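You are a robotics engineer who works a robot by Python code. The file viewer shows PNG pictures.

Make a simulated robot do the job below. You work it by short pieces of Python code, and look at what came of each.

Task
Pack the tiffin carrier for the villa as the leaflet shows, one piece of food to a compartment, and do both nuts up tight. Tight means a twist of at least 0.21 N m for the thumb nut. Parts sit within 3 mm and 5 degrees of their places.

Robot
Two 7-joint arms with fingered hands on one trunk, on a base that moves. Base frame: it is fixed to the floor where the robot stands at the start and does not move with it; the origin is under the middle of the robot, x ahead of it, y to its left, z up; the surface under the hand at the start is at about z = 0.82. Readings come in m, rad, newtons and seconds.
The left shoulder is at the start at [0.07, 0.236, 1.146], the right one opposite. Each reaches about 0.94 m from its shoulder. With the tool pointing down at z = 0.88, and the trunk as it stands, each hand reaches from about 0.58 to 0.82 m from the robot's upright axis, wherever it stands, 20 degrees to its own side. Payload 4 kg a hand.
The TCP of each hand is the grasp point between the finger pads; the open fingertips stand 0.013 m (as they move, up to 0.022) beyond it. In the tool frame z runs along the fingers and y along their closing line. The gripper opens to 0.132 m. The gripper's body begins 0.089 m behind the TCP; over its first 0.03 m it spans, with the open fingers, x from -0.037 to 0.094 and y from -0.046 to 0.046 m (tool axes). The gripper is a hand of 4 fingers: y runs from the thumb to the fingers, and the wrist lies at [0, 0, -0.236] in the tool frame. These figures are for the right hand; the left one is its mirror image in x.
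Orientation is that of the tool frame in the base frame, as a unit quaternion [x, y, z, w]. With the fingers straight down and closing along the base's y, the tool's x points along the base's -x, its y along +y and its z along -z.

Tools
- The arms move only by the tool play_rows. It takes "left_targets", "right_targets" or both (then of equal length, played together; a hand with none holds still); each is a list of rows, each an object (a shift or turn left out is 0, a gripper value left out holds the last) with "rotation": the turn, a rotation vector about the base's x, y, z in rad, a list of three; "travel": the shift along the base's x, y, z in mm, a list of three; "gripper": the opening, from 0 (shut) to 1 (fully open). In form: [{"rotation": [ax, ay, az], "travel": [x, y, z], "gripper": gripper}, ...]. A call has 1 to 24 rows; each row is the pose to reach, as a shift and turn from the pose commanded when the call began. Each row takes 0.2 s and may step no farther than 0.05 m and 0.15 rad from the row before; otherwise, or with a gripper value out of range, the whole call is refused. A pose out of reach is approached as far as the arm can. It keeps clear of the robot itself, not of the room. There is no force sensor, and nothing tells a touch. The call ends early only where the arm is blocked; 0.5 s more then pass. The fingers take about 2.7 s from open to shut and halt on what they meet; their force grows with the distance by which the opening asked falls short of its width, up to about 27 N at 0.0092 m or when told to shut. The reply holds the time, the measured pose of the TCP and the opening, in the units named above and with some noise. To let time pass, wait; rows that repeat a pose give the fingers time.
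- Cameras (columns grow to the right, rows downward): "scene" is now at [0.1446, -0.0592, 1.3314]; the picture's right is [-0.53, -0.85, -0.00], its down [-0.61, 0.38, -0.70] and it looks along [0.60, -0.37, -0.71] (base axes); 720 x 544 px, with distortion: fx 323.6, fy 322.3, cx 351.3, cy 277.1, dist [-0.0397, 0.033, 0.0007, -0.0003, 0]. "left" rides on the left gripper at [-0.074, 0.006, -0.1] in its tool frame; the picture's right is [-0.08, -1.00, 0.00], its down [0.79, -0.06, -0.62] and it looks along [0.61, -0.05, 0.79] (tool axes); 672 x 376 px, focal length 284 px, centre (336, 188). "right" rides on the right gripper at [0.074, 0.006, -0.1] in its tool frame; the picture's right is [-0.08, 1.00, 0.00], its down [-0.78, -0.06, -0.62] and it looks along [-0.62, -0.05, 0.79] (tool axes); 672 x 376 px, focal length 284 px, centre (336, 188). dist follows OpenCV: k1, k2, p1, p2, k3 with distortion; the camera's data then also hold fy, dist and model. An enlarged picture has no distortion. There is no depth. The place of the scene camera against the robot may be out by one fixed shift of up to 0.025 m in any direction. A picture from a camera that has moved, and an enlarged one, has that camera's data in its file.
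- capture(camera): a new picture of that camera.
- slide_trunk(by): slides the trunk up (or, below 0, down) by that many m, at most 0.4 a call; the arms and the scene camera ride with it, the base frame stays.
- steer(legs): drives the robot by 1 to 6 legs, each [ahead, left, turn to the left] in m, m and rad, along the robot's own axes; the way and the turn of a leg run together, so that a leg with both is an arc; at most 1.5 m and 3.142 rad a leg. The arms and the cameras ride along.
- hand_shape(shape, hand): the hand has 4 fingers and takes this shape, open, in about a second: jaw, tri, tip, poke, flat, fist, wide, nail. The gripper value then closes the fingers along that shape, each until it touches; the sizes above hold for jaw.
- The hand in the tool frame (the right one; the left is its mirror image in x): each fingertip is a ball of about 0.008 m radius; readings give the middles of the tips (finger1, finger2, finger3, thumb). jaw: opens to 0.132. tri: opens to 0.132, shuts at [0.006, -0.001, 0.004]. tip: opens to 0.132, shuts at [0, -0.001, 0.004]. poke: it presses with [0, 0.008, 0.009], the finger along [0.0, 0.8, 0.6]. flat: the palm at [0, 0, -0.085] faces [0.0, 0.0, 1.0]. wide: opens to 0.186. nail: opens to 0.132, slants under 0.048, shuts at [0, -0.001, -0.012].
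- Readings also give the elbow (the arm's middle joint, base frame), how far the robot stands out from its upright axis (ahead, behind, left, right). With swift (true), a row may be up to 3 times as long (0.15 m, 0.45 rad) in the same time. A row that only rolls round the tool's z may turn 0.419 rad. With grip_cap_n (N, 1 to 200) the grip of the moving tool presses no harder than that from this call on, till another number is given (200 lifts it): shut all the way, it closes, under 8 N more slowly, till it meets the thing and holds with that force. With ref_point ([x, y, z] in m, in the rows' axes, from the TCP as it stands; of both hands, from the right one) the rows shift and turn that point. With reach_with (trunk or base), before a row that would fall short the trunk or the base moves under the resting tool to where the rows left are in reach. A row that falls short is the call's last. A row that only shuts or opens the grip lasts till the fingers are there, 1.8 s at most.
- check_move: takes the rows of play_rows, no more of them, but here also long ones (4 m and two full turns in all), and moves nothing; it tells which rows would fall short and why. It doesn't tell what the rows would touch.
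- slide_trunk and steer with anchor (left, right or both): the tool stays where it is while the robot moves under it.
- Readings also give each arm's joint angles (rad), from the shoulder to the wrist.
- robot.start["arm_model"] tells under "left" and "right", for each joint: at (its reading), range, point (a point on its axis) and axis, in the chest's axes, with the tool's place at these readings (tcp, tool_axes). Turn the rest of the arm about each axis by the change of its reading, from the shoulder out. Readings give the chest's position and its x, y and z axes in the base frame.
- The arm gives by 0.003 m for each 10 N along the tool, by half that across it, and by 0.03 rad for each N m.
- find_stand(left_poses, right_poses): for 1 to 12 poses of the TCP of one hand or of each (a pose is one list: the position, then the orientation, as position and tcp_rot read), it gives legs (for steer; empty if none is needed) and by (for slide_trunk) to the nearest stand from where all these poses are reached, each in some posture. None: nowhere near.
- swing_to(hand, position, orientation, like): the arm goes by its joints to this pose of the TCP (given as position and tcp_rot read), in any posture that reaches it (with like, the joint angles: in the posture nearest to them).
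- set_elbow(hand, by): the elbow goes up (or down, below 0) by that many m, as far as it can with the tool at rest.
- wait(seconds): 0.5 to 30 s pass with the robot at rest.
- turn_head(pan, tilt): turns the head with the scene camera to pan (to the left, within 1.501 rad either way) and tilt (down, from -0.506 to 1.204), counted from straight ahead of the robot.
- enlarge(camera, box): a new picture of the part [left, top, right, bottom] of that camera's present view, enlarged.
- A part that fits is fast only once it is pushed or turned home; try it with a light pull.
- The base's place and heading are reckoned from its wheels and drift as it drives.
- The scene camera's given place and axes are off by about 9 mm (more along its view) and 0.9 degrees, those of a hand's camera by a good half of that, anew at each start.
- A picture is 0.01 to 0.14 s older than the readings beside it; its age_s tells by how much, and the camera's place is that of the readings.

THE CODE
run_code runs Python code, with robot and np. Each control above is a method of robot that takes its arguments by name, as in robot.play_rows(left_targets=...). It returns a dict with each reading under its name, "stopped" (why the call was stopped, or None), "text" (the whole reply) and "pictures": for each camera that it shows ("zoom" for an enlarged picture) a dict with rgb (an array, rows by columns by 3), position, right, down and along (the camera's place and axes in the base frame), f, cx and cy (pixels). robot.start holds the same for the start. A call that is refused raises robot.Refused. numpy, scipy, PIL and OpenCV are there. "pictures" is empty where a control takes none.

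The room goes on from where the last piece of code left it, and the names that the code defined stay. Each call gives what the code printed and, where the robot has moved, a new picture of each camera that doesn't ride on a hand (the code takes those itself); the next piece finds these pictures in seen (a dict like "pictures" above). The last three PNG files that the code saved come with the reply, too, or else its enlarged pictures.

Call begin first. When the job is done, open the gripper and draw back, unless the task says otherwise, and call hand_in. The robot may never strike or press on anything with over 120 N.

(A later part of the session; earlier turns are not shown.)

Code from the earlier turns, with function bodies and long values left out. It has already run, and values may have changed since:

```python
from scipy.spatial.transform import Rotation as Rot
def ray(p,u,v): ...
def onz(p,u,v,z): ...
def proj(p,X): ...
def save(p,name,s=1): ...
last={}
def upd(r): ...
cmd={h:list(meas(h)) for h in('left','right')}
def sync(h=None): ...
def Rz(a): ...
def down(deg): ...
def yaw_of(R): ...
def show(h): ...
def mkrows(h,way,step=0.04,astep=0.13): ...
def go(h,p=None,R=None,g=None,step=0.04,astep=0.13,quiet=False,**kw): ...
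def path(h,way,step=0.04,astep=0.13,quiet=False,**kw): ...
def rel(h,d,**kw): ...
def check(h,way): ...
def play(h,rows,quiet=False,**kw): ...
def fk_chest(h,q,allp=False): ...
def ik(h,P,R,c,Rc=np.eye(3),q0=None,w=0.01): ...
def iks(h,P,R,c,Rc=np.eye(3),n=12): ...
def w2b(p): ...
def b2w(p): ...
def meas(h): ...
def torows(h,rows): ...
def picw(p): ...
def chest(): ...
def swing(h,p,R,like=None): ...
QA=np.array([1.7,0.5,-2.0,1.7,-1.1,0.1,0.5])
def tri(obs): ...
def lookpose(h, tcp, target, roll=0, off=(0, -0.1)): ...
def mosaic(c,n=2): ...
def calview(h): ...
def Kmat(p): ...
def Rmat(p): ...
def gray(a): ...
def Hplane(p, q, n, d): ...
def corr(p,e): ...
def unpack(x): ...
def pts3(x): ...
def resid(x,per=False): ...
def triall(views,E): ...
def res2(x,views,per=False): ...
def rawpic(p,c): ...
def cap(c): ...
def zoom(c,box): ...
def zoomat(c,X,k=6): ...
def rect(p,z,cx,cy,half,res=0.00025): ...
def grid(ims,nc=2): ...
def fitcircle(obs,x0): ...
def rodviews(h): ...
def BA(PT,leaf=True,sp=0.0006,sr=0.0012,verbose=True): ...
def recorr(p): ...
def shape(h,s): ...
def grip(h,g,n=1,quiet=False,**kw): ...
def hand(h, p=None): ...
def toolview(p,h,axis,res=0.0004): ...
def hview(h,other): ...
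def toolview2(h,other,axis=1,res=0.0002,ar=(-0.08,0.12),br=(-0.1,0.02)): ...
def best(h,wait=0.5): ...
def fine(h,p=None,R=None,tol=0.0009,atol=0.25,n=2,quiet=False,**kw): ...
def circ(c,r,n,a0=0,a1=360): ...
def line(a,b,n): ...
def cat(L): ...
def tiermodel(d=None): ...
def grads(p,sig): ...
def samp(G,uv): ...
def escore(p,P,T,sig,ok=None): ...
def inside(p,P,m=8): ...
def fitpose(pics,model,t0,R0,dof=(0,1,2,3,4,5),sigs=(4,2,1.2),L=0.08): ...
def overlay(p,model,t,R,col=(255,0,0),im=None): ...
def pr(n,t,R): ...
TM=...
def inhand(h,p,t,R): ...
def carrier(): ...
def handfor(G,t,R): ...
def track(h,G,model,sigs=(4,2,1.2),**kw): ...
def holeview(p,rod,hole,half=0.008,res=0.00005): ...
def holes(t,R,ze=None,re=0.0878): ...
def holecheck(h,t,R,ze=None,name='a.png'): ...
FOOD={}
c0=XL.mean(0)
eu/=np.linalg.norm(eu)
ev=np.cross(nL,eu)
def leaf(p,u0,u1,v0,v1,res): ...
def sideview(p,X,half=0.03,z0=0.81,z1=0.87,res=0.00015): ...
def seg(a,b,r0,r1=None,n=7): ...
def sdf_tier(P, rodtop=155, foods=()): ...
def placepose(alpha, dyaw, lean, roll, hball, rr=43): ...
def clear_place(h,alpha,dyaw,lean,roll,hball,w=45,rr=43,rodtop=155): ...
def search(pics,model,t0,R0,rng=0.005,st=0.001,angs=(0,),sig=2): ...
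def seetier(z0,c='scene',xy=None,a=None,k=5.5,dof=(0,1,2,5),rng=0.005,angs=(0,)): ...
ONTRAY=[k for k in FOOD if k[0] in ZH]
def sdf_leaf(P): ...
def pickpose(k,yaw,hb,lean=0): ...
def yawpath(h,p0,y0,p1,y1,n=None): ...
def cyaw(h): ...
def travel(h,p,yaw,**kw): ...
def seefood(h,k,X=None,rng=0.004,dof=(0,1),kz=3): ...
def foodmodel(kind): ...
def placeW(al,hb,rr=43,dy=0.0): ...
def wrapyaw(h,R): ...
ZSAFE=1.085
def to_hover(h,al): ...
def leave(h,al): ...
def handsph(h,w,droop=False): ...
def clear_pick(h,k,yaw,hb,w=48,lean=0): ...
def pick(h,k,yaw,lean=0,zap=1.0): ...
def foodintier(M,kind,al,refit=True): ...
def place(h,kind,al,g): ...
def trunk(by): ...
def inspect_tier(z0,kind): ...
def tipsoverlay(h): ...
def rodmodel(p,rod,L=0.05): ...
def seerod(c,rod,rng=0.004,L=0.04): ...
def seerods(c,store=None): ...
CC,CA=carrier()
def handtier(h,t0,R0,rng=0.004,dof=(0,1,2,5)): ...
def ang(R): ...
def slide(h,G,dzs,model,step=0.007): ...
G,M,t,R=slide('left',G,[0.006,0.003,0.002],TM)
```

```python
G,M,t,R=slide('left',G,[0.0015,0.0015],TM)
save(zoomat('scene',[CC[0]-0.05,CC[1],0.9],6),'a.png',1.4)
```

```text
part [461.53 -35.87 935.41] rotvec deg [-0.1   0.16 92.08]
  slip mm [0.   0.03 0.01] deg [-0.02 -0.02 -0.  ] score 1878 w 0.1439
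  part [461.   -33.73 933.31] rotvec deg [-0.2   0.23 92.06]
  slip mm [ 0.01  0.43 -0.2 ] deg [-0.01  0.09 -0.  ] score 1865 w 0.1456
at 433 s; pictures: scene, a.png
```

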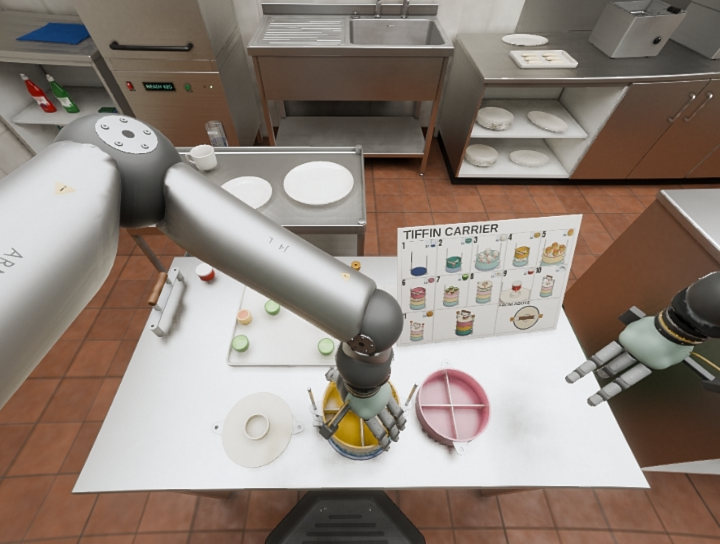

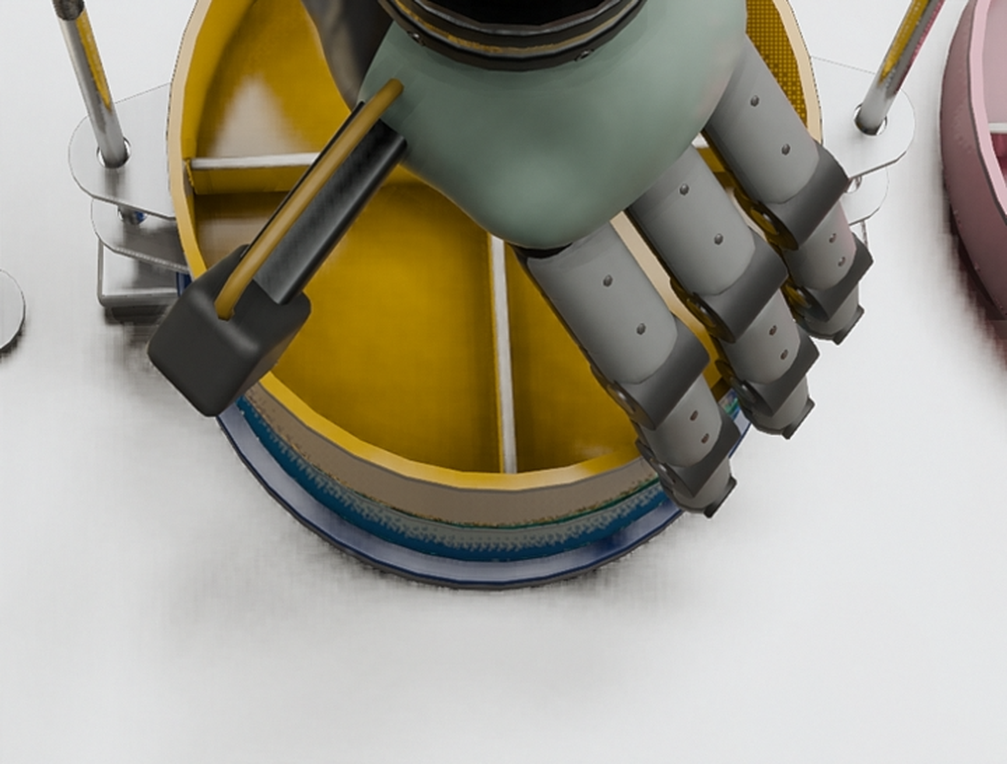

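```python
grip('left',0.93,n=2)
rel('left',[0,0,0.03],step=0.01,quiet=True); upd(robot.wait(seconds=0.5))
M,t,R=handtier('left',np.array([CC[0],CC[1],0.935]),Rz(np.radians(CA)),0.003)
TIER=[np.array([t[0],t[1],0.9348]),Rz(np.radians(ang(R)))]
go('left',[CC[0],CC[1],1.10],step=0.03)
travel('left',[0.58,0.2,ZSAFE],135)
ta,Ra,Z=seetier(0.936,k=5)
shape('left','tip')
for k in ONTRAY: FOOD[k]=FOOD[k]+[0.0035,-0.002,0]
for k in('o1','o2','o3','o4'):
    print(k,FOOD[k],' '.join('%d:%.0f'%(y,clear_pick('left',k,y,23)) for y in range(-70,261,10)))
save(Z,'a.png',1.3)
```

```text
left g 0.93 w 0.1742 [[-0.0224, 0.0946, -0.0079], [0.0007, 0.0926, -0.0081], [0.0233, 0.0937, -0.0078], [-0.0002, -0.0944, -0.0106]]
tier sc 1920 [461.76 -34.91 932.73] rotvec deg [ 0.    0.   92.08]
left pos [ 0.4634 -0.0335  1.1002] err mm [1.1 1.  0.2] rot err deg [-0.09 -0.05 -0.04] yaw 137.1 w 0.1744 t 438.0
left pos [0.5824 0.2016 1.0859] err mm [2.4 1.6 0.9] rot err deg [-0.33  0.09 -0.3 ] yaw 134.7 w 0.1744 t 439.9
tier(scene) sc 1978 [459.85 -33.87 934.5 ] rotvec deg [ 0.    0.   92.04]
left tip 0.132 [[-0.0231, 0.1009, -0.011], [-0.0002, 0.0749, 0.005], [0.0236, 0.1008, -0.0111], [0.0003, -0.0764, 0.0022]]
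o1 [ 0.6762 -0.0248  0.856 ] -70:-17 -60:-10 -50:0 -40:-8 -30:-8 -20:-3 -10:-8 0:-8 10:-3 20:-5 30:-5 40:-5 50:-5 60:-5 70:-6 80:-8 90:-7 100:-3 110:2 120:8 130:13 140:-0 150:-8 160:-6 170:-3 180:-8 190:-9 200:-1 210:6 220:10 230:3 240:-4 250:-8 260:-8
o2 [ 0.7321 -0.0337  0.856 ] -70:2 -60:8 -50:15 -40:14 -30:8 -20:11 -10:-4 0:-8 10:-8 20:-7 30:-8 40:-8 50:1 60:-4 70:-8 80:-8 90:-8 100:-5 110:1 120:-6 130:3 140:2 150:-3 160:6 170:12 180:17 190:17 200:17 210:16 220:10 230:3 240:-5 250:-17 260:-14
o3 [0.7035 0.0532 0.856 ] -70:-5 -60:-4 -50:-5 -40:-5 -30:-3 -20:7 -10:13 0:8 10:13 20:23 30:25 40:28 50:21 60:9 70:-2 80:-5 90:-5 100:-4 110:-5 120:-5 130:0 140:-8 150:-8 160:-3 170:-8 180:-8 190:-8 200:-7 210:-8 220:-8 230:1 240:16 250:22 260:18
o4 [0.7073 0.2564 0.856 ] -70:13 -60:16 -50:22 -40:28 -30:30 -20:24 -10:18 0:13 10:10 20:9 30:9 40:12 50:17 60:6 70:-2 80:-5 90:-3 100:-4 110:-5 120:-1 130:8 140:19 150:24 160:14 170:4 180:-3 190:-4 200:1 210:-4 220:-4 230:2 240:12 250:16 260:12
at 441 s; pictures: scene, a.png
```

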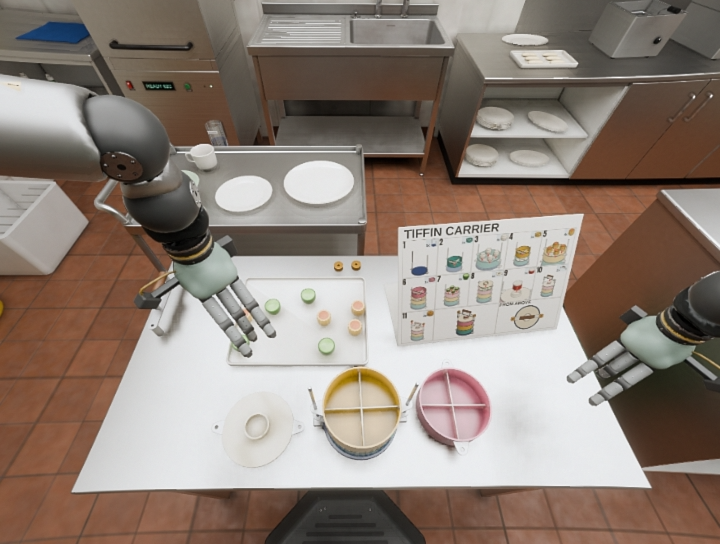

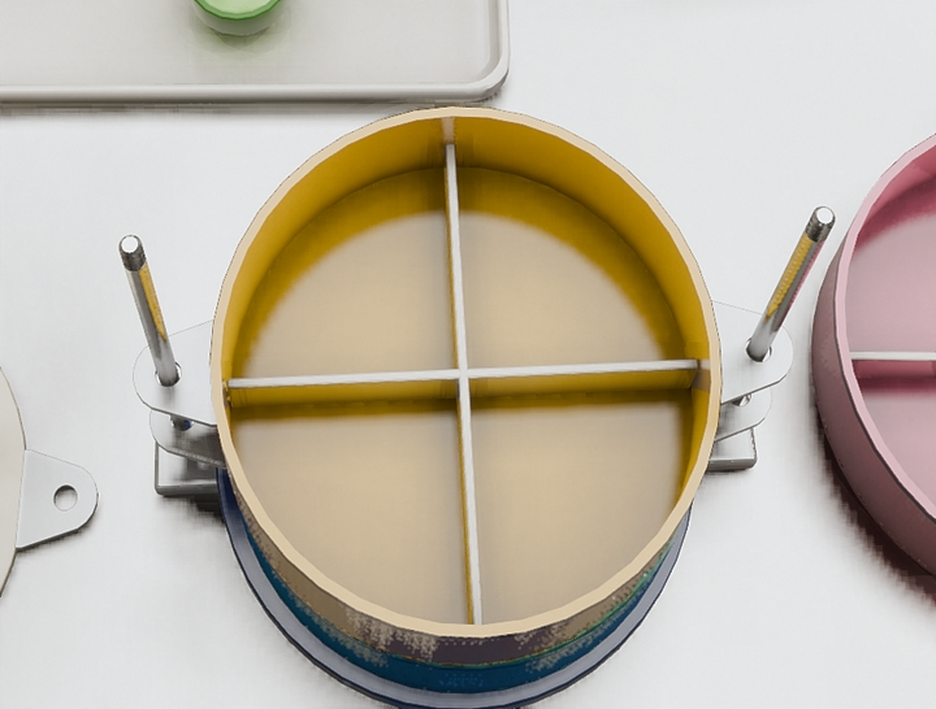

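```python
TIER[0][2]=0.933
g=pick('left','o4',150)
```

```text
food o4 [706.3 256.2 856. ] d [-1.  -0.2  0. ] sc 160
left at [0.706  0.2549 0.8524] err [ 0.  -0.7  0.9] [-0.19  0.02  0.28] it 0
  food o4 [706.5 255.2 856. ] d [ 0.2 -1.   0. ] sc 155
  before close, food in tool [-0.3 -0.8 -4. ]
left g 0.18 w 0.0328 [[-0.0238, 0.095, -0.005], [0.0, 0.0219, 0.0051], [0.0236, 0.0965, -0.006], [-0.0007, -0.0272, 0.0035]]
  food o4 [706.7 255.3 856. ] d [0.2 0.1 0. ] sc 154
  food o4 [706.2 255.1 896. ] d [-0. -0.  0.] sc 155
  food in tool [-0.2 -0.9 -4.1] w 0.0328
at 451 s; pictures: scene, a.png
```

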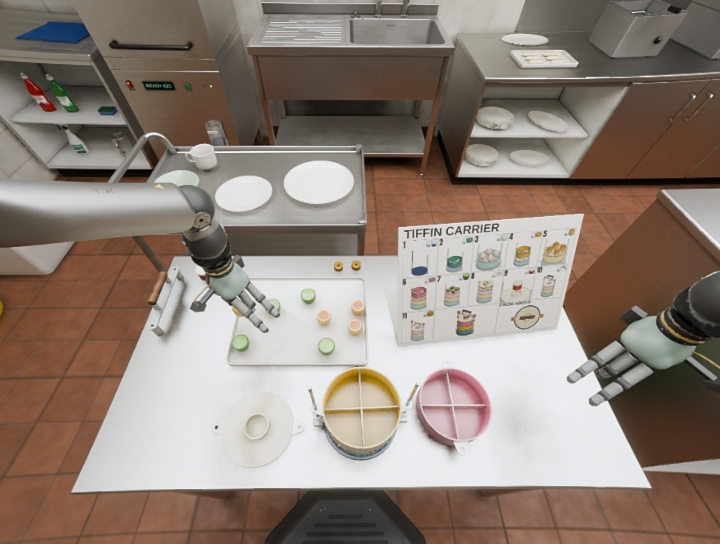

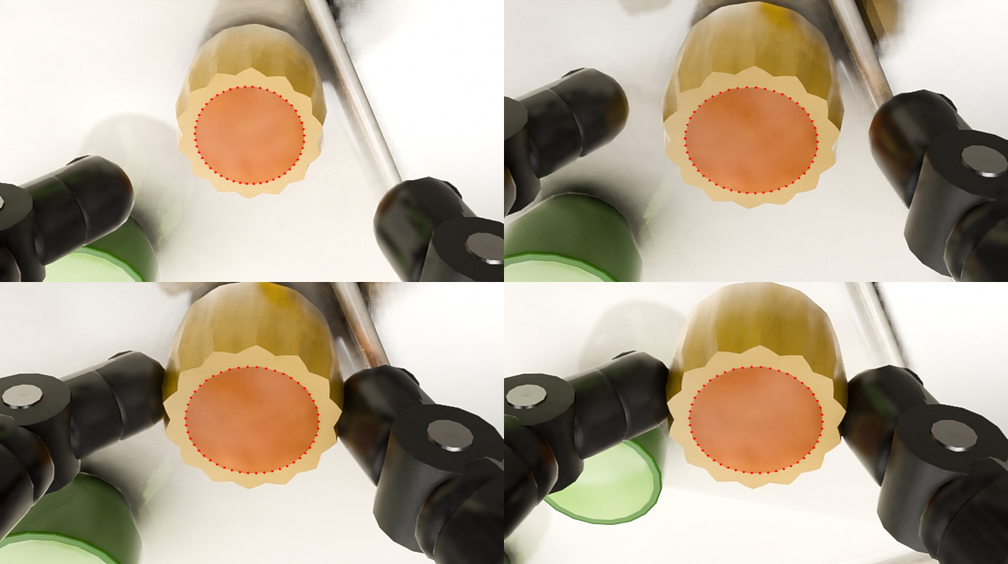

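```python
place('left','o',45,g)
g=pick('left','o3',35)
place('left','o',135,g)
for k in('o1','o2'):
    print(k,FOOD[k],' '.join('%d:%.0f'%(y,clear_pick('left',k,y,23)) for y in range(-70,261,10)))
```

```text
tier sc 1581 [462.5  -34.86 933.4 ] rotvec deg [ 0.    0.   92.08]
  hand [ 1.6 -0.8  1.1] 0.0328 [[-0.0231, 0.0976, -0.0076], [0.0, 0.0219, 0.0051], [0.0236, 0.0965, -0.006], [-0.0007, -0.0272, 0.0035]]
  rel err [-0.7 -0.9  0.6] sc 1706
   [[-0.0231, 0.0976, -0.0076], [0.0, 0.0219, 0.0051], [0.0236, 0.0965, -0.006], [-0.0007, -0.0272, 0.0035]]
left g 0.3106060606060606 w 0.0393 [[-0.0228, 0.1001, -0.0108], [0.0006, 0.0284, 0.004], [0.0227, 0.0992, -0.009], [-0.0001, -0.029, 0.0037]]
tier sc 1957 [461.82 -34.47 932.54] rotvec deg [ 0.  0. 92.]
  food off (radial,tangential) mm [-0.1  0.1] sc 156
  food o3 [702.1  51.6 856. ] d [-1.5 -1.6  0. ] sc 145
left at [0.7025 0.0523 0.8512] err [ 0.8  0.2 -0.3] [-0.01 -0.18  0.05] it 1
  food o3 [704.3  52.4 856. ] d [2.3 0.8 0. ] sc 132
  before close, food in tool [-1.6 -0.4 -5.6]
left g 0.18 w 0.0331 [[-0.0229, 0.0994, -0.0083], [0.0003, 0.0238, 0.0049], [0.0229, 0.0991, -0.0095], [-0.0002, -0.0261, 0.0026]]
  food o3 [701.7  52.  856. ] d [-2.6 -0.3  0. ] sc 144
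  food o3 [702.   52.1 894.9] d [-0.  0.  0.] sc 140
  food in tool [ 1.  -0.1 -4.6] w 0.0331
tier sc 1095 [461.84 -36.   931.87] rotvec deg [ 0.    0.   91.92]
  hand [-1.8 -2.  -2.2] 0.0331 [[-0.0231, 0.0977, -0.0078], [0.0003, 0.0238, 0.0049], [0.0229, 0.0991, -0.0095], [-0.0002, -0.0261, 0.0026]]
  rel err [ 1.1 -1.1 -1.1] sc 1108
   [[-0.0231, 0.0977, -0.0078], [0.0003, 0.0238, 0.0049], [0.0229, 0.0991, -0.0095], [-0.0002, -0.0261, 0.0026]]
left g 0.3106060606060606 w 0.0405 [[-0.0231, 0.0977, -0.0078], [-0.0006, 0.027, 0.0047], [0.0229, 0.0991, -0.0095], [0.0002, -0.0296, 0.0023]]
tier sc 1207 [461.5  -36.99 933.99] rotvec deg [ 0.    0.   92.44]
  food off (radial,tangential) mm [-1.  -0.8] sc 150
o1 [ 0.6762 -0.0248  0.856 ] -70:-17 -60:-10 -50:4 -40:18 -30:24 -20:18 -10:14 0:10 10:-3 20:-5 30:-5 40:-5 50:-5 60:-5 70:-6 80:-8 90:-7 100:-3 110:2 120:8 130:13 140:-0 150:-8 160:-6 170:-3 180:-8 190:-9 200:-1 210:6 220:10 230:3 240:-4 250:-8 260:-8
o2 [ 0.7321 -0.0337  0.856 ] -70:2 -60:8 -50:15 -40:14 -30:8 -20:11 -10:10 0:8 10:15 20:19 30:13 40:6 50:3 60:-4 70:-8 80:-8 90:-8 100:-5 110:1 120:-6 130:3 140:2 150:-3 160:6 170:12 180:17 190:17 200:17 210:16 220:10 230:3 240:-5 250:-17 260:-14
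at 500 s; pictures: scene, a.png, b.png
```

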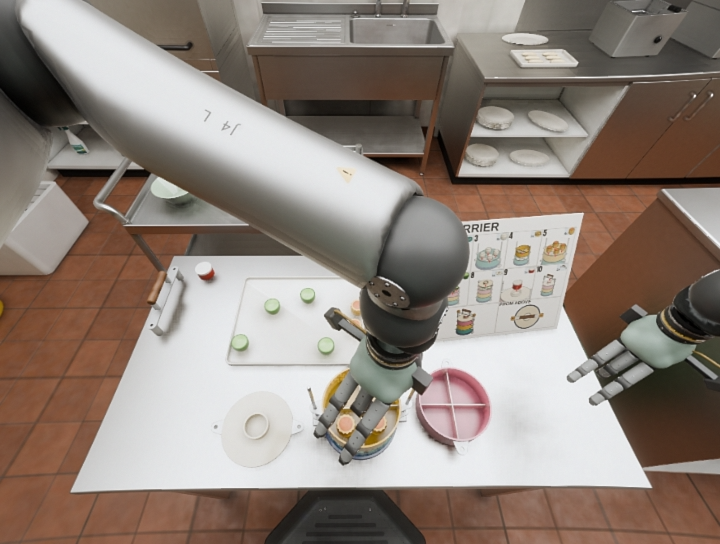

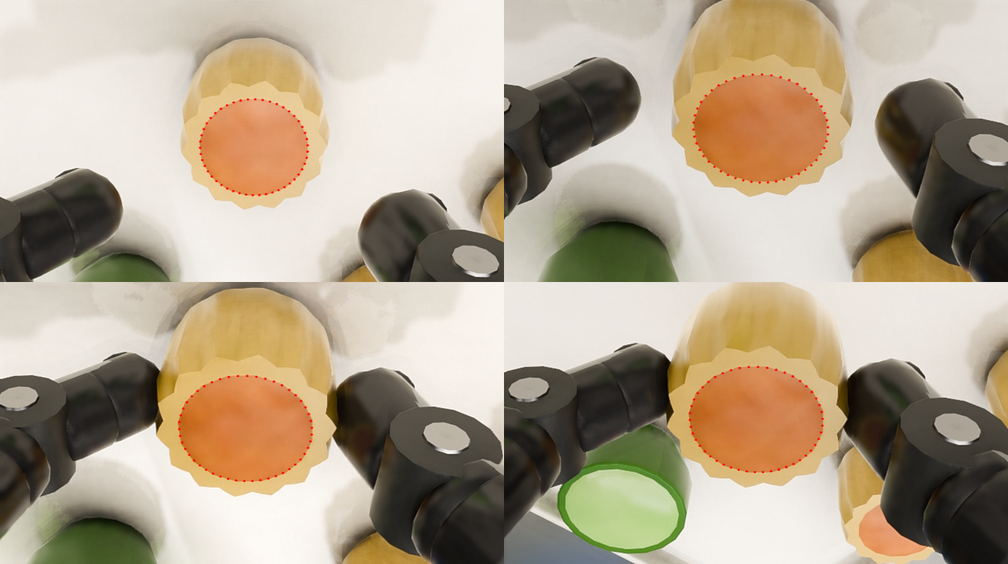

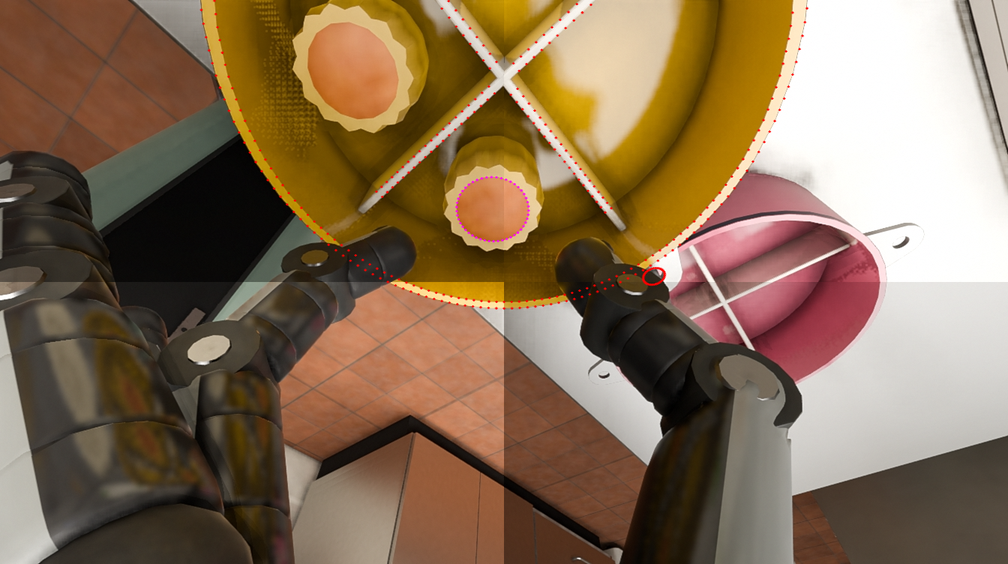

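```python
travel('left',[0.6,0.2,ZSAFE],20); upd(robot.wait(seconds=0.5))
Z=zoomat('scene',[0.72,-0.2,0.93],2.6)
cs=[c0+u*eu+v*ev for u,v in((-0.215,-0.19),(-0.215,0.125),(0.215,0.125),(0.215,-0.19))]
md=cat([line(cs[i],cs[(i+1)%4],40) for i in range(4)])
save(overlay(Z,md,np.zeros(3),Rot.identity()),'a.png',1.4)
def leafclear(h,way,w=48):
    S=handsph(h,w); return min((sdf_leaf(R.apply(S[:,:3])+p*1000)-S[:,3]).min() for p,R,_ in mkrows(h,way,0.01,0.05))
for k,yaw in(('o1',-30),('o1',-20),('o2',190),('o2',20)):
    p,R=pickpose(k,yaw,23); p0=cmd['left'][0]; mid=np.array([0.64,0.1,ZSAFE])
    print(k,yaw,leafclear('left',yawpath('left',p0,cyaw('left'),mid,yaw)+[(p+[0,0,0.09],R),(p,R),(p+[0,0,0.09],R),([0.62,0.08,ZSAFE],R)]))
```

```text
left pos [0.6023 0.2008 1.0841] err mm [ 2.3  0.8 -0.9] rot err deg [-0.29  0.15  0.06] yaw 20.1 w 0.0415 t 502.0
o1 -30 15.23796953948932
o1 -20 18.08179819825204
o2 190 -9.5
o2 20 11.65181802844798
at 502 s; pictures: scene, a.png
```

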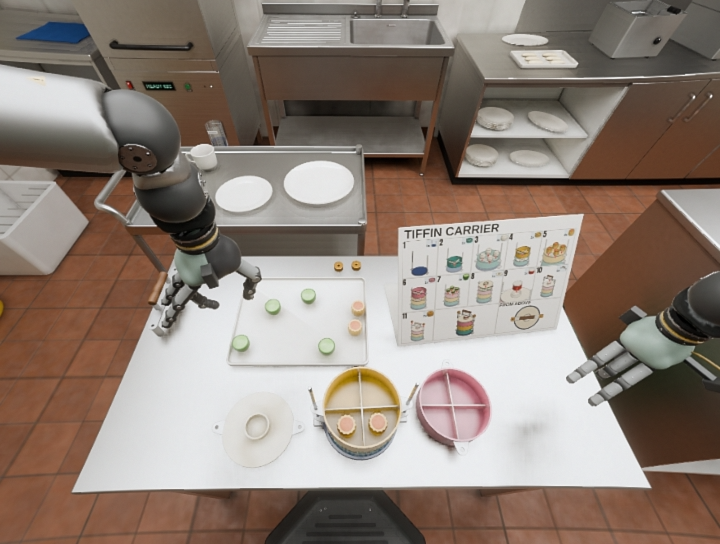

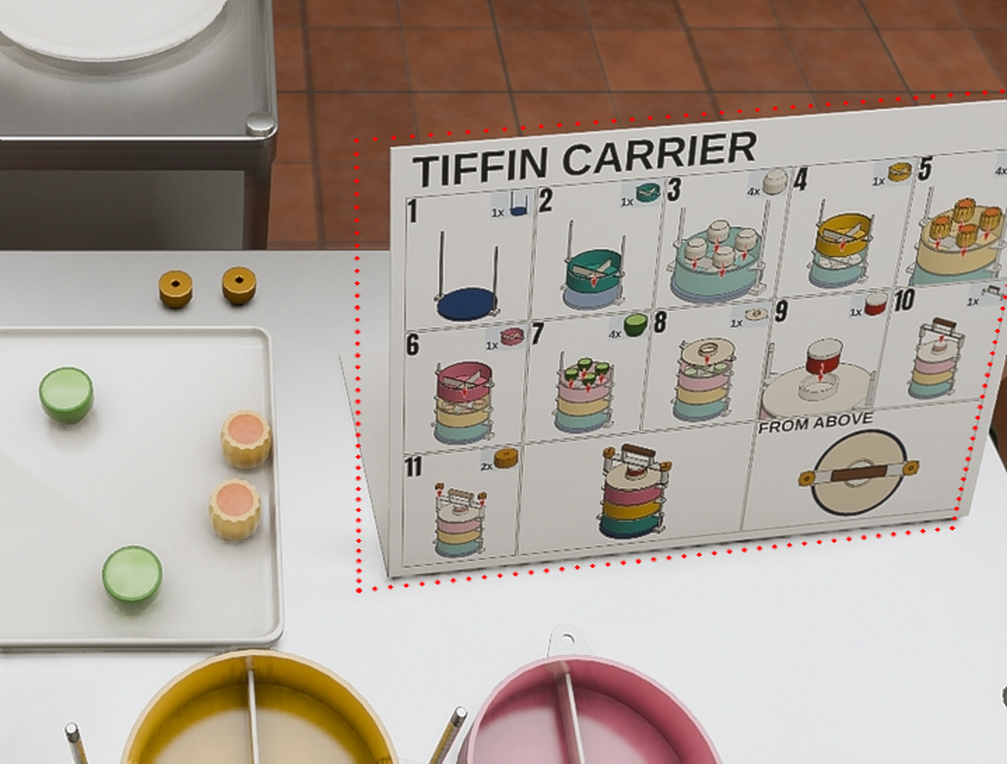

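```python
g=pick('left','o1',-25)
place('left','o',225,g)
print(' '.join('%d:%.0f'%(y,clear_pick('left','o2',y,23)) for y in range(-70,261,10)))
c,Rc=chest(); print(c)
for dz in(0,-0.05,-0.1):
    q,e,mg=ik('left',pickpose('o2',30,21)[0],down(30),c+[0,0,dz],Rc,q0=np.r_[QA[:6],-1.2],w=0.03); print(dz,'%.3f %.2f'%(e,mg),np.round(q,2))
```

```text
food o1 [674.3 -26.4 856. ] d [-1.9 -1.6  0. ] sc 144
left at [ 0.6748 -0.0265  0.8522] err [ 0.3 -0.8  0.7] [-0.18  0.11 -0.07] it 1
  food o1 [674.1 -26.7 856. ] d [-0.2 -0.3  0. ] sc 140
  before close, food in tool [ 0.8 -0.1 -4.1]
left g 0.18 w 0.0308 [[-0.0228, 0.0957, -0.0069], [-0.0002, 0.0239, 0.0051], [0.0235, 0.098, -0.0087], [-0.0001, -0.0249, 0.0041]]
  food o1 [674.5 -26.  856. ] d [0.4 0.8 0. ] sc 148
  food o1 [673.7 -27.  896.3] d [0.1 0.1 0. ] sc 146
  food in tool [ 0.9  0.8 -4.1] w 0.0308
tier sc 1672 [462.91 -35.18 932.79] rotvec deg [ 0.    0.   92.35]
  hand [ 2.1  1.5 -1.7] 0.0308 [[-0.0236, 0.0938, -0.0045], [-0.0002, 0.0239, 0.0051], [0.0234, 0.0954, -0.0057], [-0.0001, -0.0249, 0.0041]]
  rel err [-0.2 -0.8 -0.9] sc 1753
   [[-0.0236, 0.0938, -0.0045], [-0.0002, 0.0239, 0.0051], [0.0234, 0.0954, -0.0057], [-0.0001, -0.0249, 0.0041]]
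left g 0.3106060606060606 w 0.0394 [[-0.0228, 0.0987, -0.0092], [0.0002, 0.0292, 0.0061], [0.0234, 0.0975, -0.0083], [-0.0001, -0.03, 0.0033]]
tier sc 1966 [460.58 -35.32 933.94] rotvec deg [ 0.   0.  91.9]
  food off (radial,tangential) mm [-0.6  0.9] sc 143
-70:22 -60:20 -50:19 -40:14 -30:8 -20:11 -10:10 0:8 10:15 20:19 30:13 40:6 50:9 60:8 70:6 80:7 90:8 100:12 110:9 120:-6 130:3 140:2 150:-3 160:6 170:12 180:17 190:17 200:17 210:17 220:16 230:5 240:-5 250:-17 260:-14
[ 0.1255 -0.0021  1.3958]
0 0.005 0.05 [ 1.3  -0.35 -2.49  0.46 -0.88  0.55 -1.47]
-0.05 0.002 0.15 [ 1.39 -0.25 -2.14  0.59 -1.11  0.31 -1.65]
-0.1 0.001 0.22 [ 1.51 -0.18 -2.08  0.78 -1.16  0.3  -1.57]
at 531 s; pictures: scene, a.png, b.png
```

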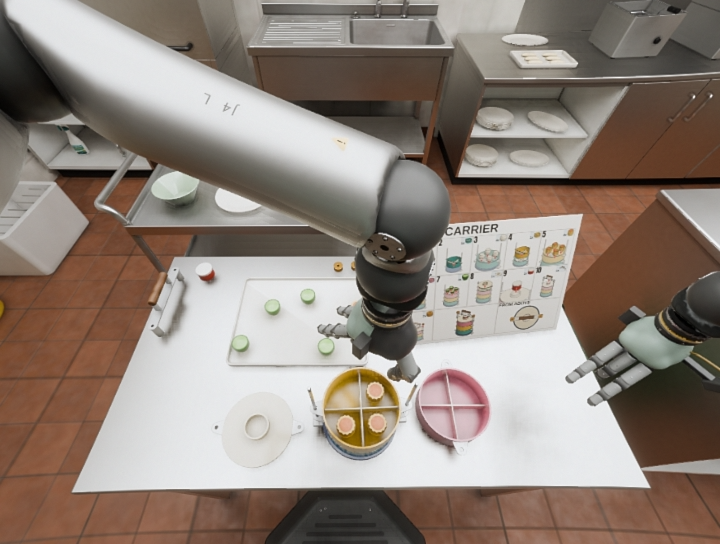

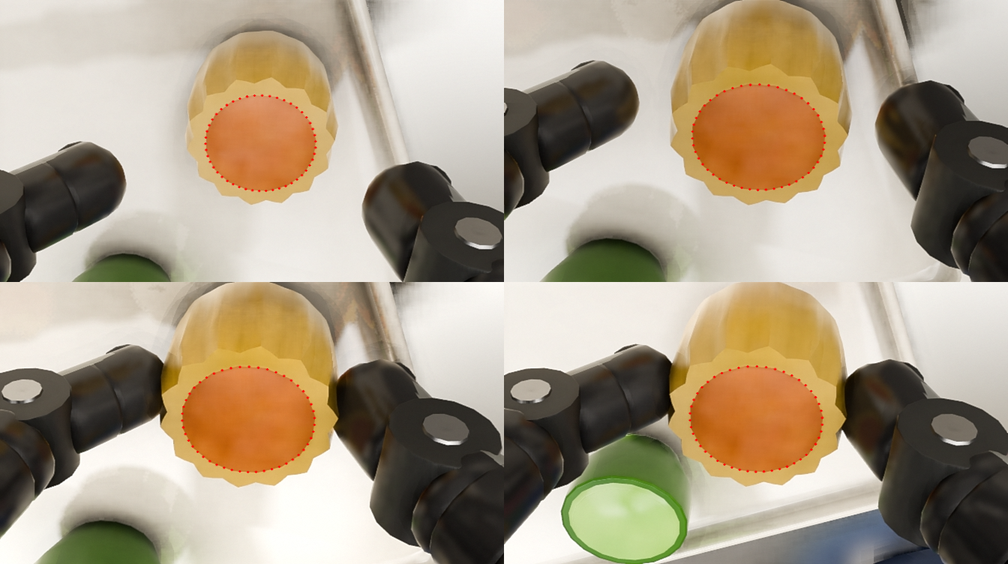

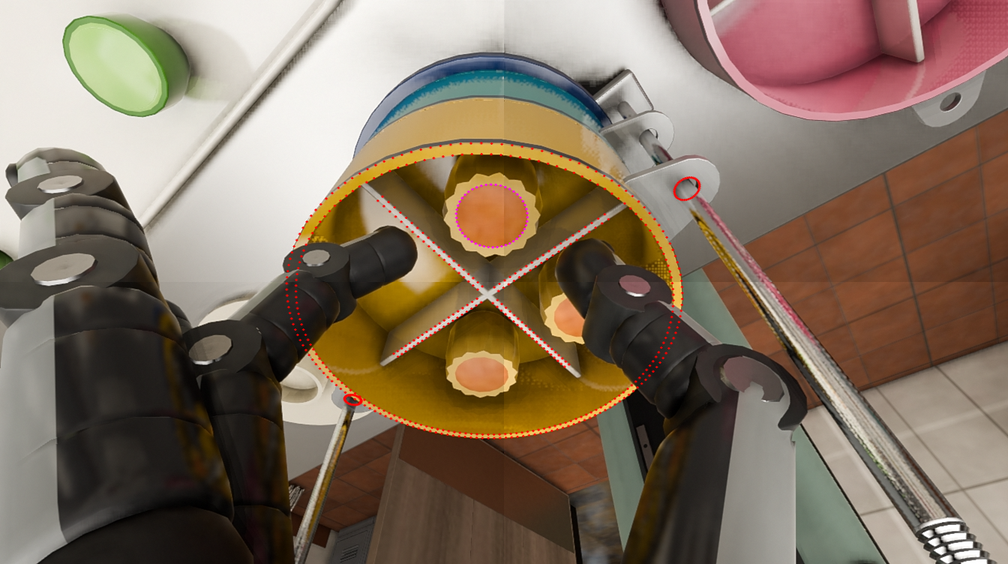

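```python
travel('left',[0.6,0.1,ZSAFE],20,quiet=True); travel('left',[0.65,0.1,1.0],20,quiet=True)
trunk(-0.08)
g=pick('left','o2',20)
path('left',[(cmd['left'][0]+[0,0,0.03],None),([0.65,0.1,0.96],down(40))],step=0.025,quiet=True)
trunk(0.08)
place('left','o',315,g)
travel('left',[0.58,0.25,ZSAFE],150)
ta,Ra=inspect_tier(0.9345,'o')
```

```text
trunk None [ 0.1263 -0.0006  1.3165] []
   left [-2.1  1.1  0.4]
   right [-0.3  0.1  0.2]
  food o2 [731.8 -34.9 856. ] d [-0.3 -1.2  0. ] sc 129
left at [ 0.7317 -0.0349  0.8514] err [ 0.2 -0.7 -0.1] [-0.04  0.11 -0.13] it 1
  food o2 [731.6 -35.3 856. ] d [-0.2 -0.5  0. ] sc 136
  before close, food in tool [ 0.2  0.1 -5.2]
left g 0.18 w 0.0334 [[-0.0229, 0.101, -0.011], [-0.0003, 0.0235, 0.0045], [0.0232, 0.0977, -0.0079], [-0.0005, -0.0274, 0.0037]]
  food o2 [731.6 -35.7 856. ] d [ 0.1 -0.4  0. ] sc 142
  food o2 [731.  -35.1 896.6] d [-0.2  0.   0. ] sc 139
  food in tool [ 0.3 -0.1 -5.1] w 0.0341
trunk None [ 0.1263 -0.0004  1.3958] []
   left [-0.3  0.1  2.2]
   right [ 0.9  0.8 -0.7]
Traceback (most recent call last):
  File "code80", line 7, in <module>
    place('left','o',315,g)
    ~~~~~^^^^^^^^^^^^^^^^^^
  File "code63", line 4, in place
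    M,t,Rt=to_hover(h,al); assert np.linalg.norm(t-TIER[0])<0.0045 and last[h+'_grip_width']>0.029
           ~~~~~~~~^^^^^^
  File "code57", line 15, in to_hover
    t=check(h,way); assert 'every row' in t,t
                           ^^^^^^^^^^^^^^^^
AssertionError: left hand would fall short: row 6 (row 6: the arm would meet the robot's body; short by 0.002 m and 0.244 rad; another posture of the arm reaches the last pose; with reach_with the robot looks for a place from which the rows are in reach)
left fingertips at the last pose, as now bent (base frame): [[0.487, -0.49, 1.091], [0.469, -0.417, 1.08], [0.526, -0.467, 1.092], [0.442, -0.375, 1.082]]
at 551 s; pictures: scene, a.png
```

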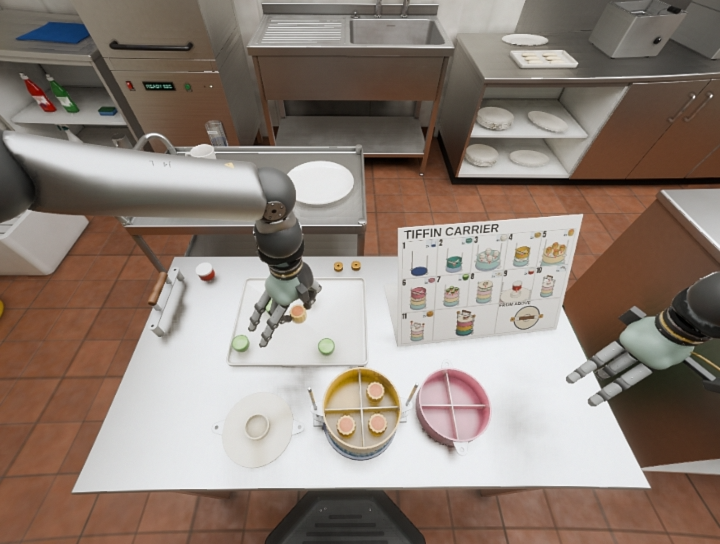

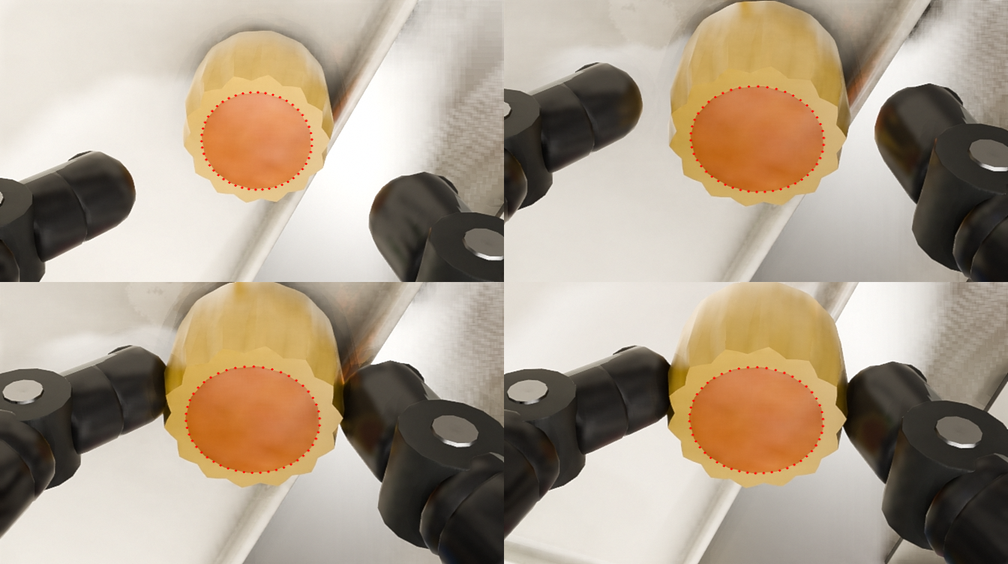

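```python
print(last['left_joint angles'],b2w(last['left_elbow']))
p0=cmd['left'][0]; w=yawpath('left',p0,cyaw('left'),[0.62,0.12,0.98],227); print(check('left',w))
pin,R=placeW(315,29,rr=30)
print(check('left',w+[([0.62,0.12,ZSAFE],None),([pin[0],pin[1],ZSAFE],R)]))
```

```text
[1.611, 0.354, -2.021, 1.592, -1.133, 0.03, -1.21] [0.5274 0.332  1.3972]
left hand would fall short: row 4 (row 4: joint 3, 7 at its end (1 is at the shoulder); short by 0.003 m and 0.89 rad; another posture of the arm reaches the last pose; with reach_with the robot looks for a place from which the rows are in reach)
left fingertips at the last pose, as now bent (base frame): [[0.654, -0.397, 0.986], [0.636, -0.325, 0.975], [0.693, -0.374, 0.987], [0.61, -0.282, 0.977]]
left hand would fall short: row 4, 5, 6 (row 4: joint 3, 7 at its end (1 is at the shoulder); short by 0.003 m and 0.89 rad; another posture of the arm reaches the last pose; with reach_with the robot looks for a place from which the rows are in reach)
left fingertips at the last pose, as now bent (base frame): [[0.487, -0.49, 1.091], [0.469, -0.417, 1.08], [0.526, -0.467, 1.092], [0.442, -0.375, 1.082]]
at 551 s; pictures: scene
```

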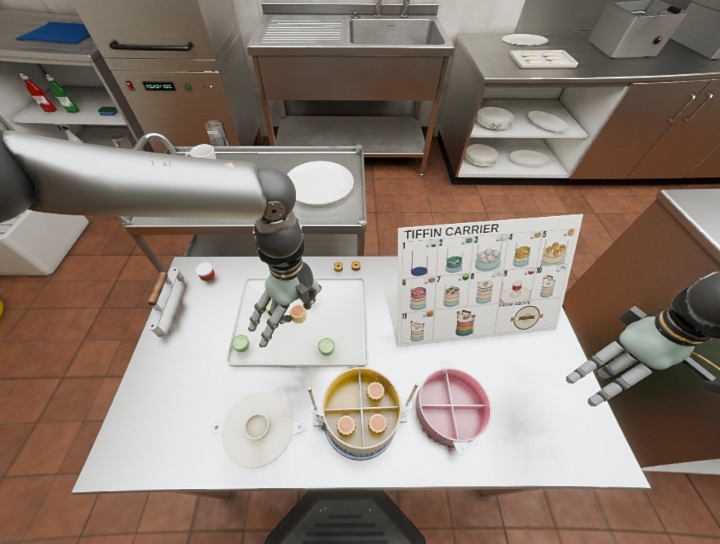

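```python
travel('left',[0.63,0.11,0.96],135,step=0.025,astep=0.12)
place('left','o',315,g)
travel('left',[0.58,0.25,ZSAFE],150)
ta,Ra=inspect_tier(0.9345,'o')
```

```text
left pos [0.6298 0.1112 0.9591] err mm [-0.2  1.2 -0.9] rot err deg [0.17 0.19 0.21] yaw 135.2 w 0.0337 t 555.1
tier sc 1116 [461.99 -35.63 933.01] rotvec deg [ 0.    0.   91.89]
  hand [ 0.8 -0.7 -2. ] 0.0337 [[-0.0232, 0.0947, -0.0065], [-0.0003, 0.0235, 0.0045], [0.0228, 0.0965, -0.007], [0.0001, -0.0262, 0.0027]]
  rel err [ 1.9 -0.9 -0. ] sc 1168
   [[-0.0232, 0.0947, -0.0065], [-0.0003, 0.0235, 0.0045], [0.0228, 0.0965, -0.007], [0.0001, -0.0262, 0.0027]]
left g 0.3106060606060606 w 0.0396 [[-0.0232, 0.0947, -0.0065], [0.0004, 0.0273, 0.0049], [0.0228, 0.0965, -0.007], [0.0, -0.0289, 0.0029]]
tier sc 1226 [461.13 -35.76 933.09] rotvec deg [ 0.    0.   92.15]
  food off (radial,tangential) mm [0.9 0.1] sc 157
left pos [0.5815 0.2492 1.0853] err mm [ 1.5 -0.8  0.3] rot err deg [-0.26 -0.2  -0.07] yaw 149.9 w 0.041 t 576.6
tier(scene) sc 2088 [459.25 -34.24 934.46] rotvec deg [ 0.    0.   92.17]
45 radial,tangential [0.3 0.1]
135 radial,tangential [-1.6 -0.5]
225 radial,tangential [0.2 1.1]
315 radial,tangential [ 0.6 -0.1]
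at 577 s; pictures: scene, b.png, a.png
```

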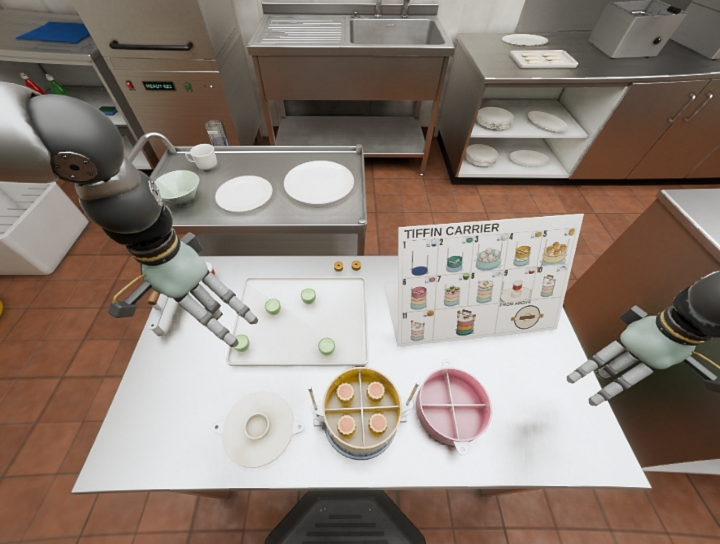

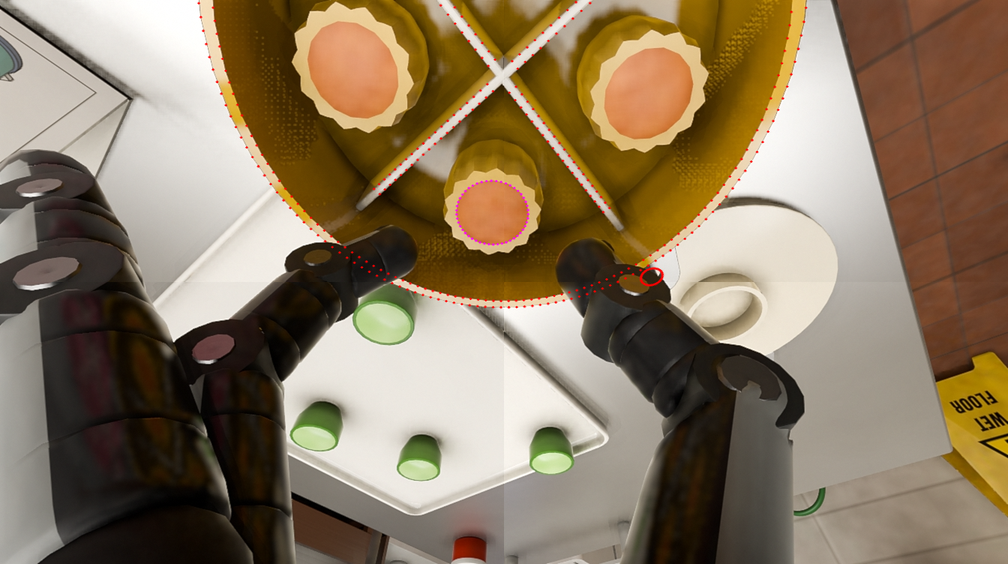

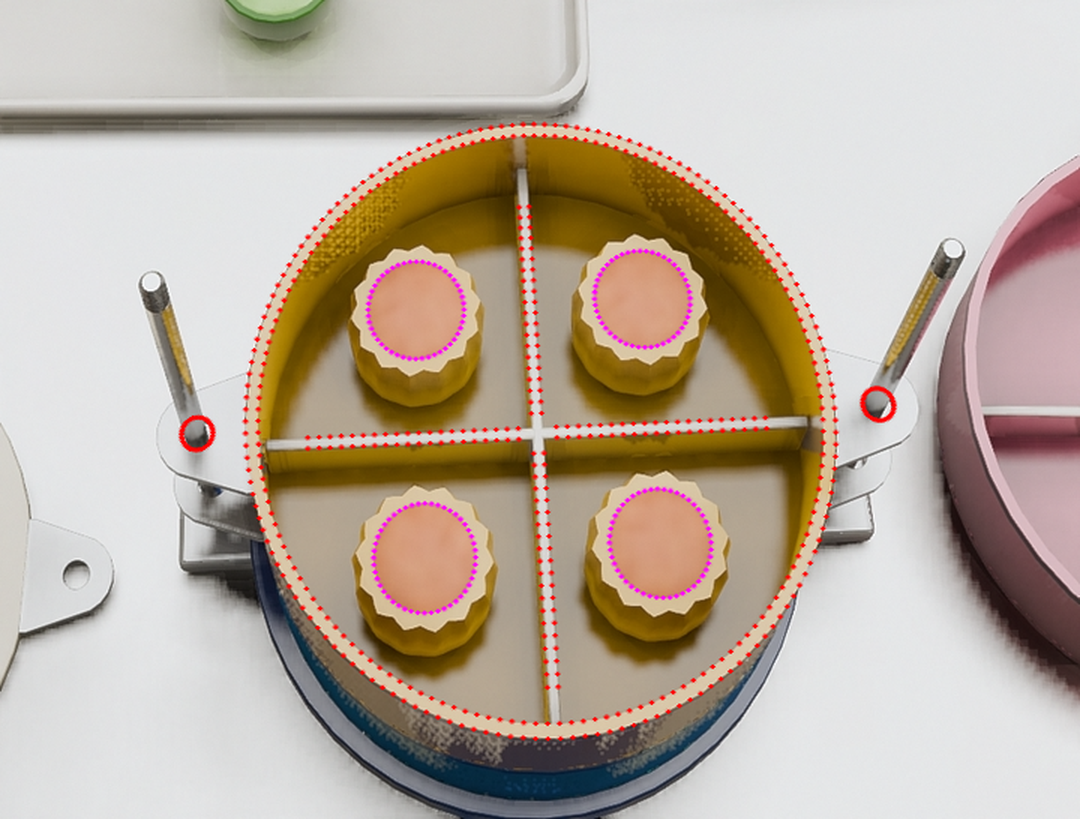

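```python
travel('left',[0.52,0.48,1.06],150)
trunk(0.05)
tp,Rp,Z=seetier(0.875,xy=[0.480,-0.231],a=-0.8,k=5,angs=(-2,0,2))
print(last['right_joint angles'],cmd['right'][0])
for y0 in(ang(Rp)-45,ang(Rp)+135):
    w=yawpath('right',cmd['right'][0],cyaw('right'),[0.5,-0.3,0.98],y0)+[([tp[0],tp[1],0.96],None),([tp[0],tp[1],0.863],None),([tp[0],tp[1],0.92],None),([0.53,-0.27,1.0],None),([0.54,-0.26,1.1],down((y0+47)/2)),([0.52,-0.15,1.108],down(47)),([0.461,-0.034,1.108],down(47)),([0.461,-0.034,0.97],down(47))]
    print(y0,check('right',w))
```

```text
left pos [0.5192 0.4792 1.0613] err mm [-0.8 -0.8  1.3] rot err deg [-0.36 -0.07 -0.07] yaw 149.9 w 0.041 t 578.9
trunk None [0.1251 0.0029 1.4453] []
   left [ 0.3 -0.2  0.6]
   right [-0.4  0.5  0.9]
tier(scene) sc 1856 [ 480.3  -230.87  874.81] rotvec deg [ 0.    0.   -0.67]
[1.908, 1.316, -2.541, 1.707, -0.922, 0.0, -0.175] [ 0.5217 -0.5189  0.9695]
-45.66763279597039 every row is in reach
right fingertips at the last pose, as now bent (base frame): [[0.354, -0.336, 0.982], [0.413, -0.388, 0.965], [0.395, -0.314, 0.981], [0.444, -0.437, 0.967]]
134.3323672040296 every row is in reach
right fingertips at the last pose, as now bent (base frame): [[0.354, -0.336, 0.982], [0.413, -0.388, 0.965], [0.395, -0.314, 0.981], [0.444, -0.437, 0.967]]
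at 581 s; pictures: scene, 1293_zoom.png
```

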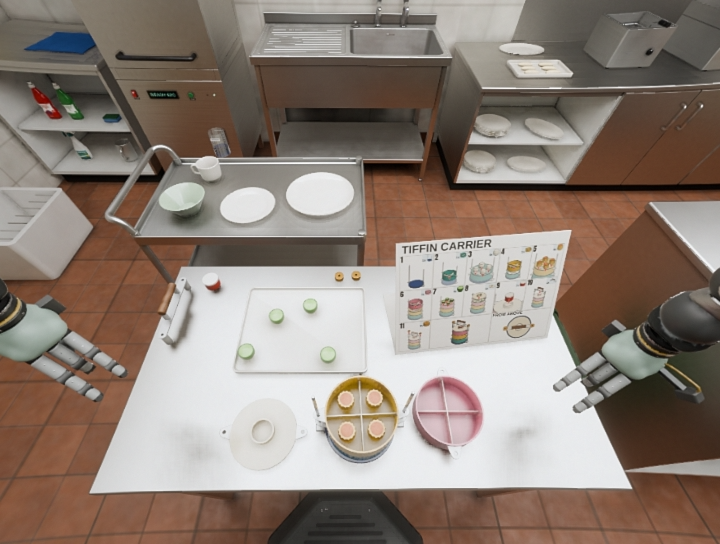

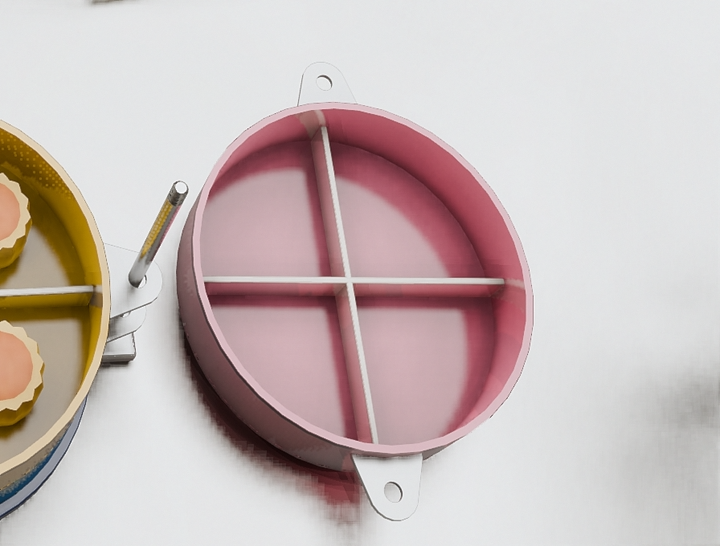

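```python
shape('right','wide')
y0=ang(Rp)+135
travel('right',[0.49,-0.36,0.98],y0,quiet=True); go('right',[tp[0],tp[1],0.93]); upd(robot.wait(seconds=0.5))
M,tp,Rp=handtier('right',np.array([tp[0],tp[1],0.873]),Rp)
cmd['right']=list(best('right',0))
fine('right',[tp[0],tp[1],tp[2]-0.011],down(ang(Rp)+135),n=1,step=0.015,atol=0.6)
M,tp,Rp=handtier('right',tp,Rp,0.002); G=inhand('right',M,tp,Rp); print(G[0])
save(overlay(M,TM,tp,Rp),'a.png',0.75)
```

```text
right wide 0.1486 [[0.0227, 0.1004, -0.0122], [0.0009, 0.0992, -0.0096], [-0.0223, 0.101, -0.011], [-0.0001, -0.0968, -0.0108]]
right pos [ 0.4773 -0.2316  0.9308] err mm [-3.  -0.7  0.8] rot err deg [ 0.03  0.11 -0.2 ] yaw 134.1 w 0.1853 t 588.4
tier sc 1479 [ 482.06 -230.33  873.26] rotvec deg [ 0.    0.   -0.75]
right at [ 0.4827 -0.2291  0.8634] err [0.7 1.2 1.2] [-0.15  0.39 -0.18] it 1
tier sc 1695 [ 482.45 -230.94  872.69] rotvec deg [ 0.    0.   -0.82]
[ 0.0014  0.002  -0.0092]
at 592 s; pictures: scene, a.png
```

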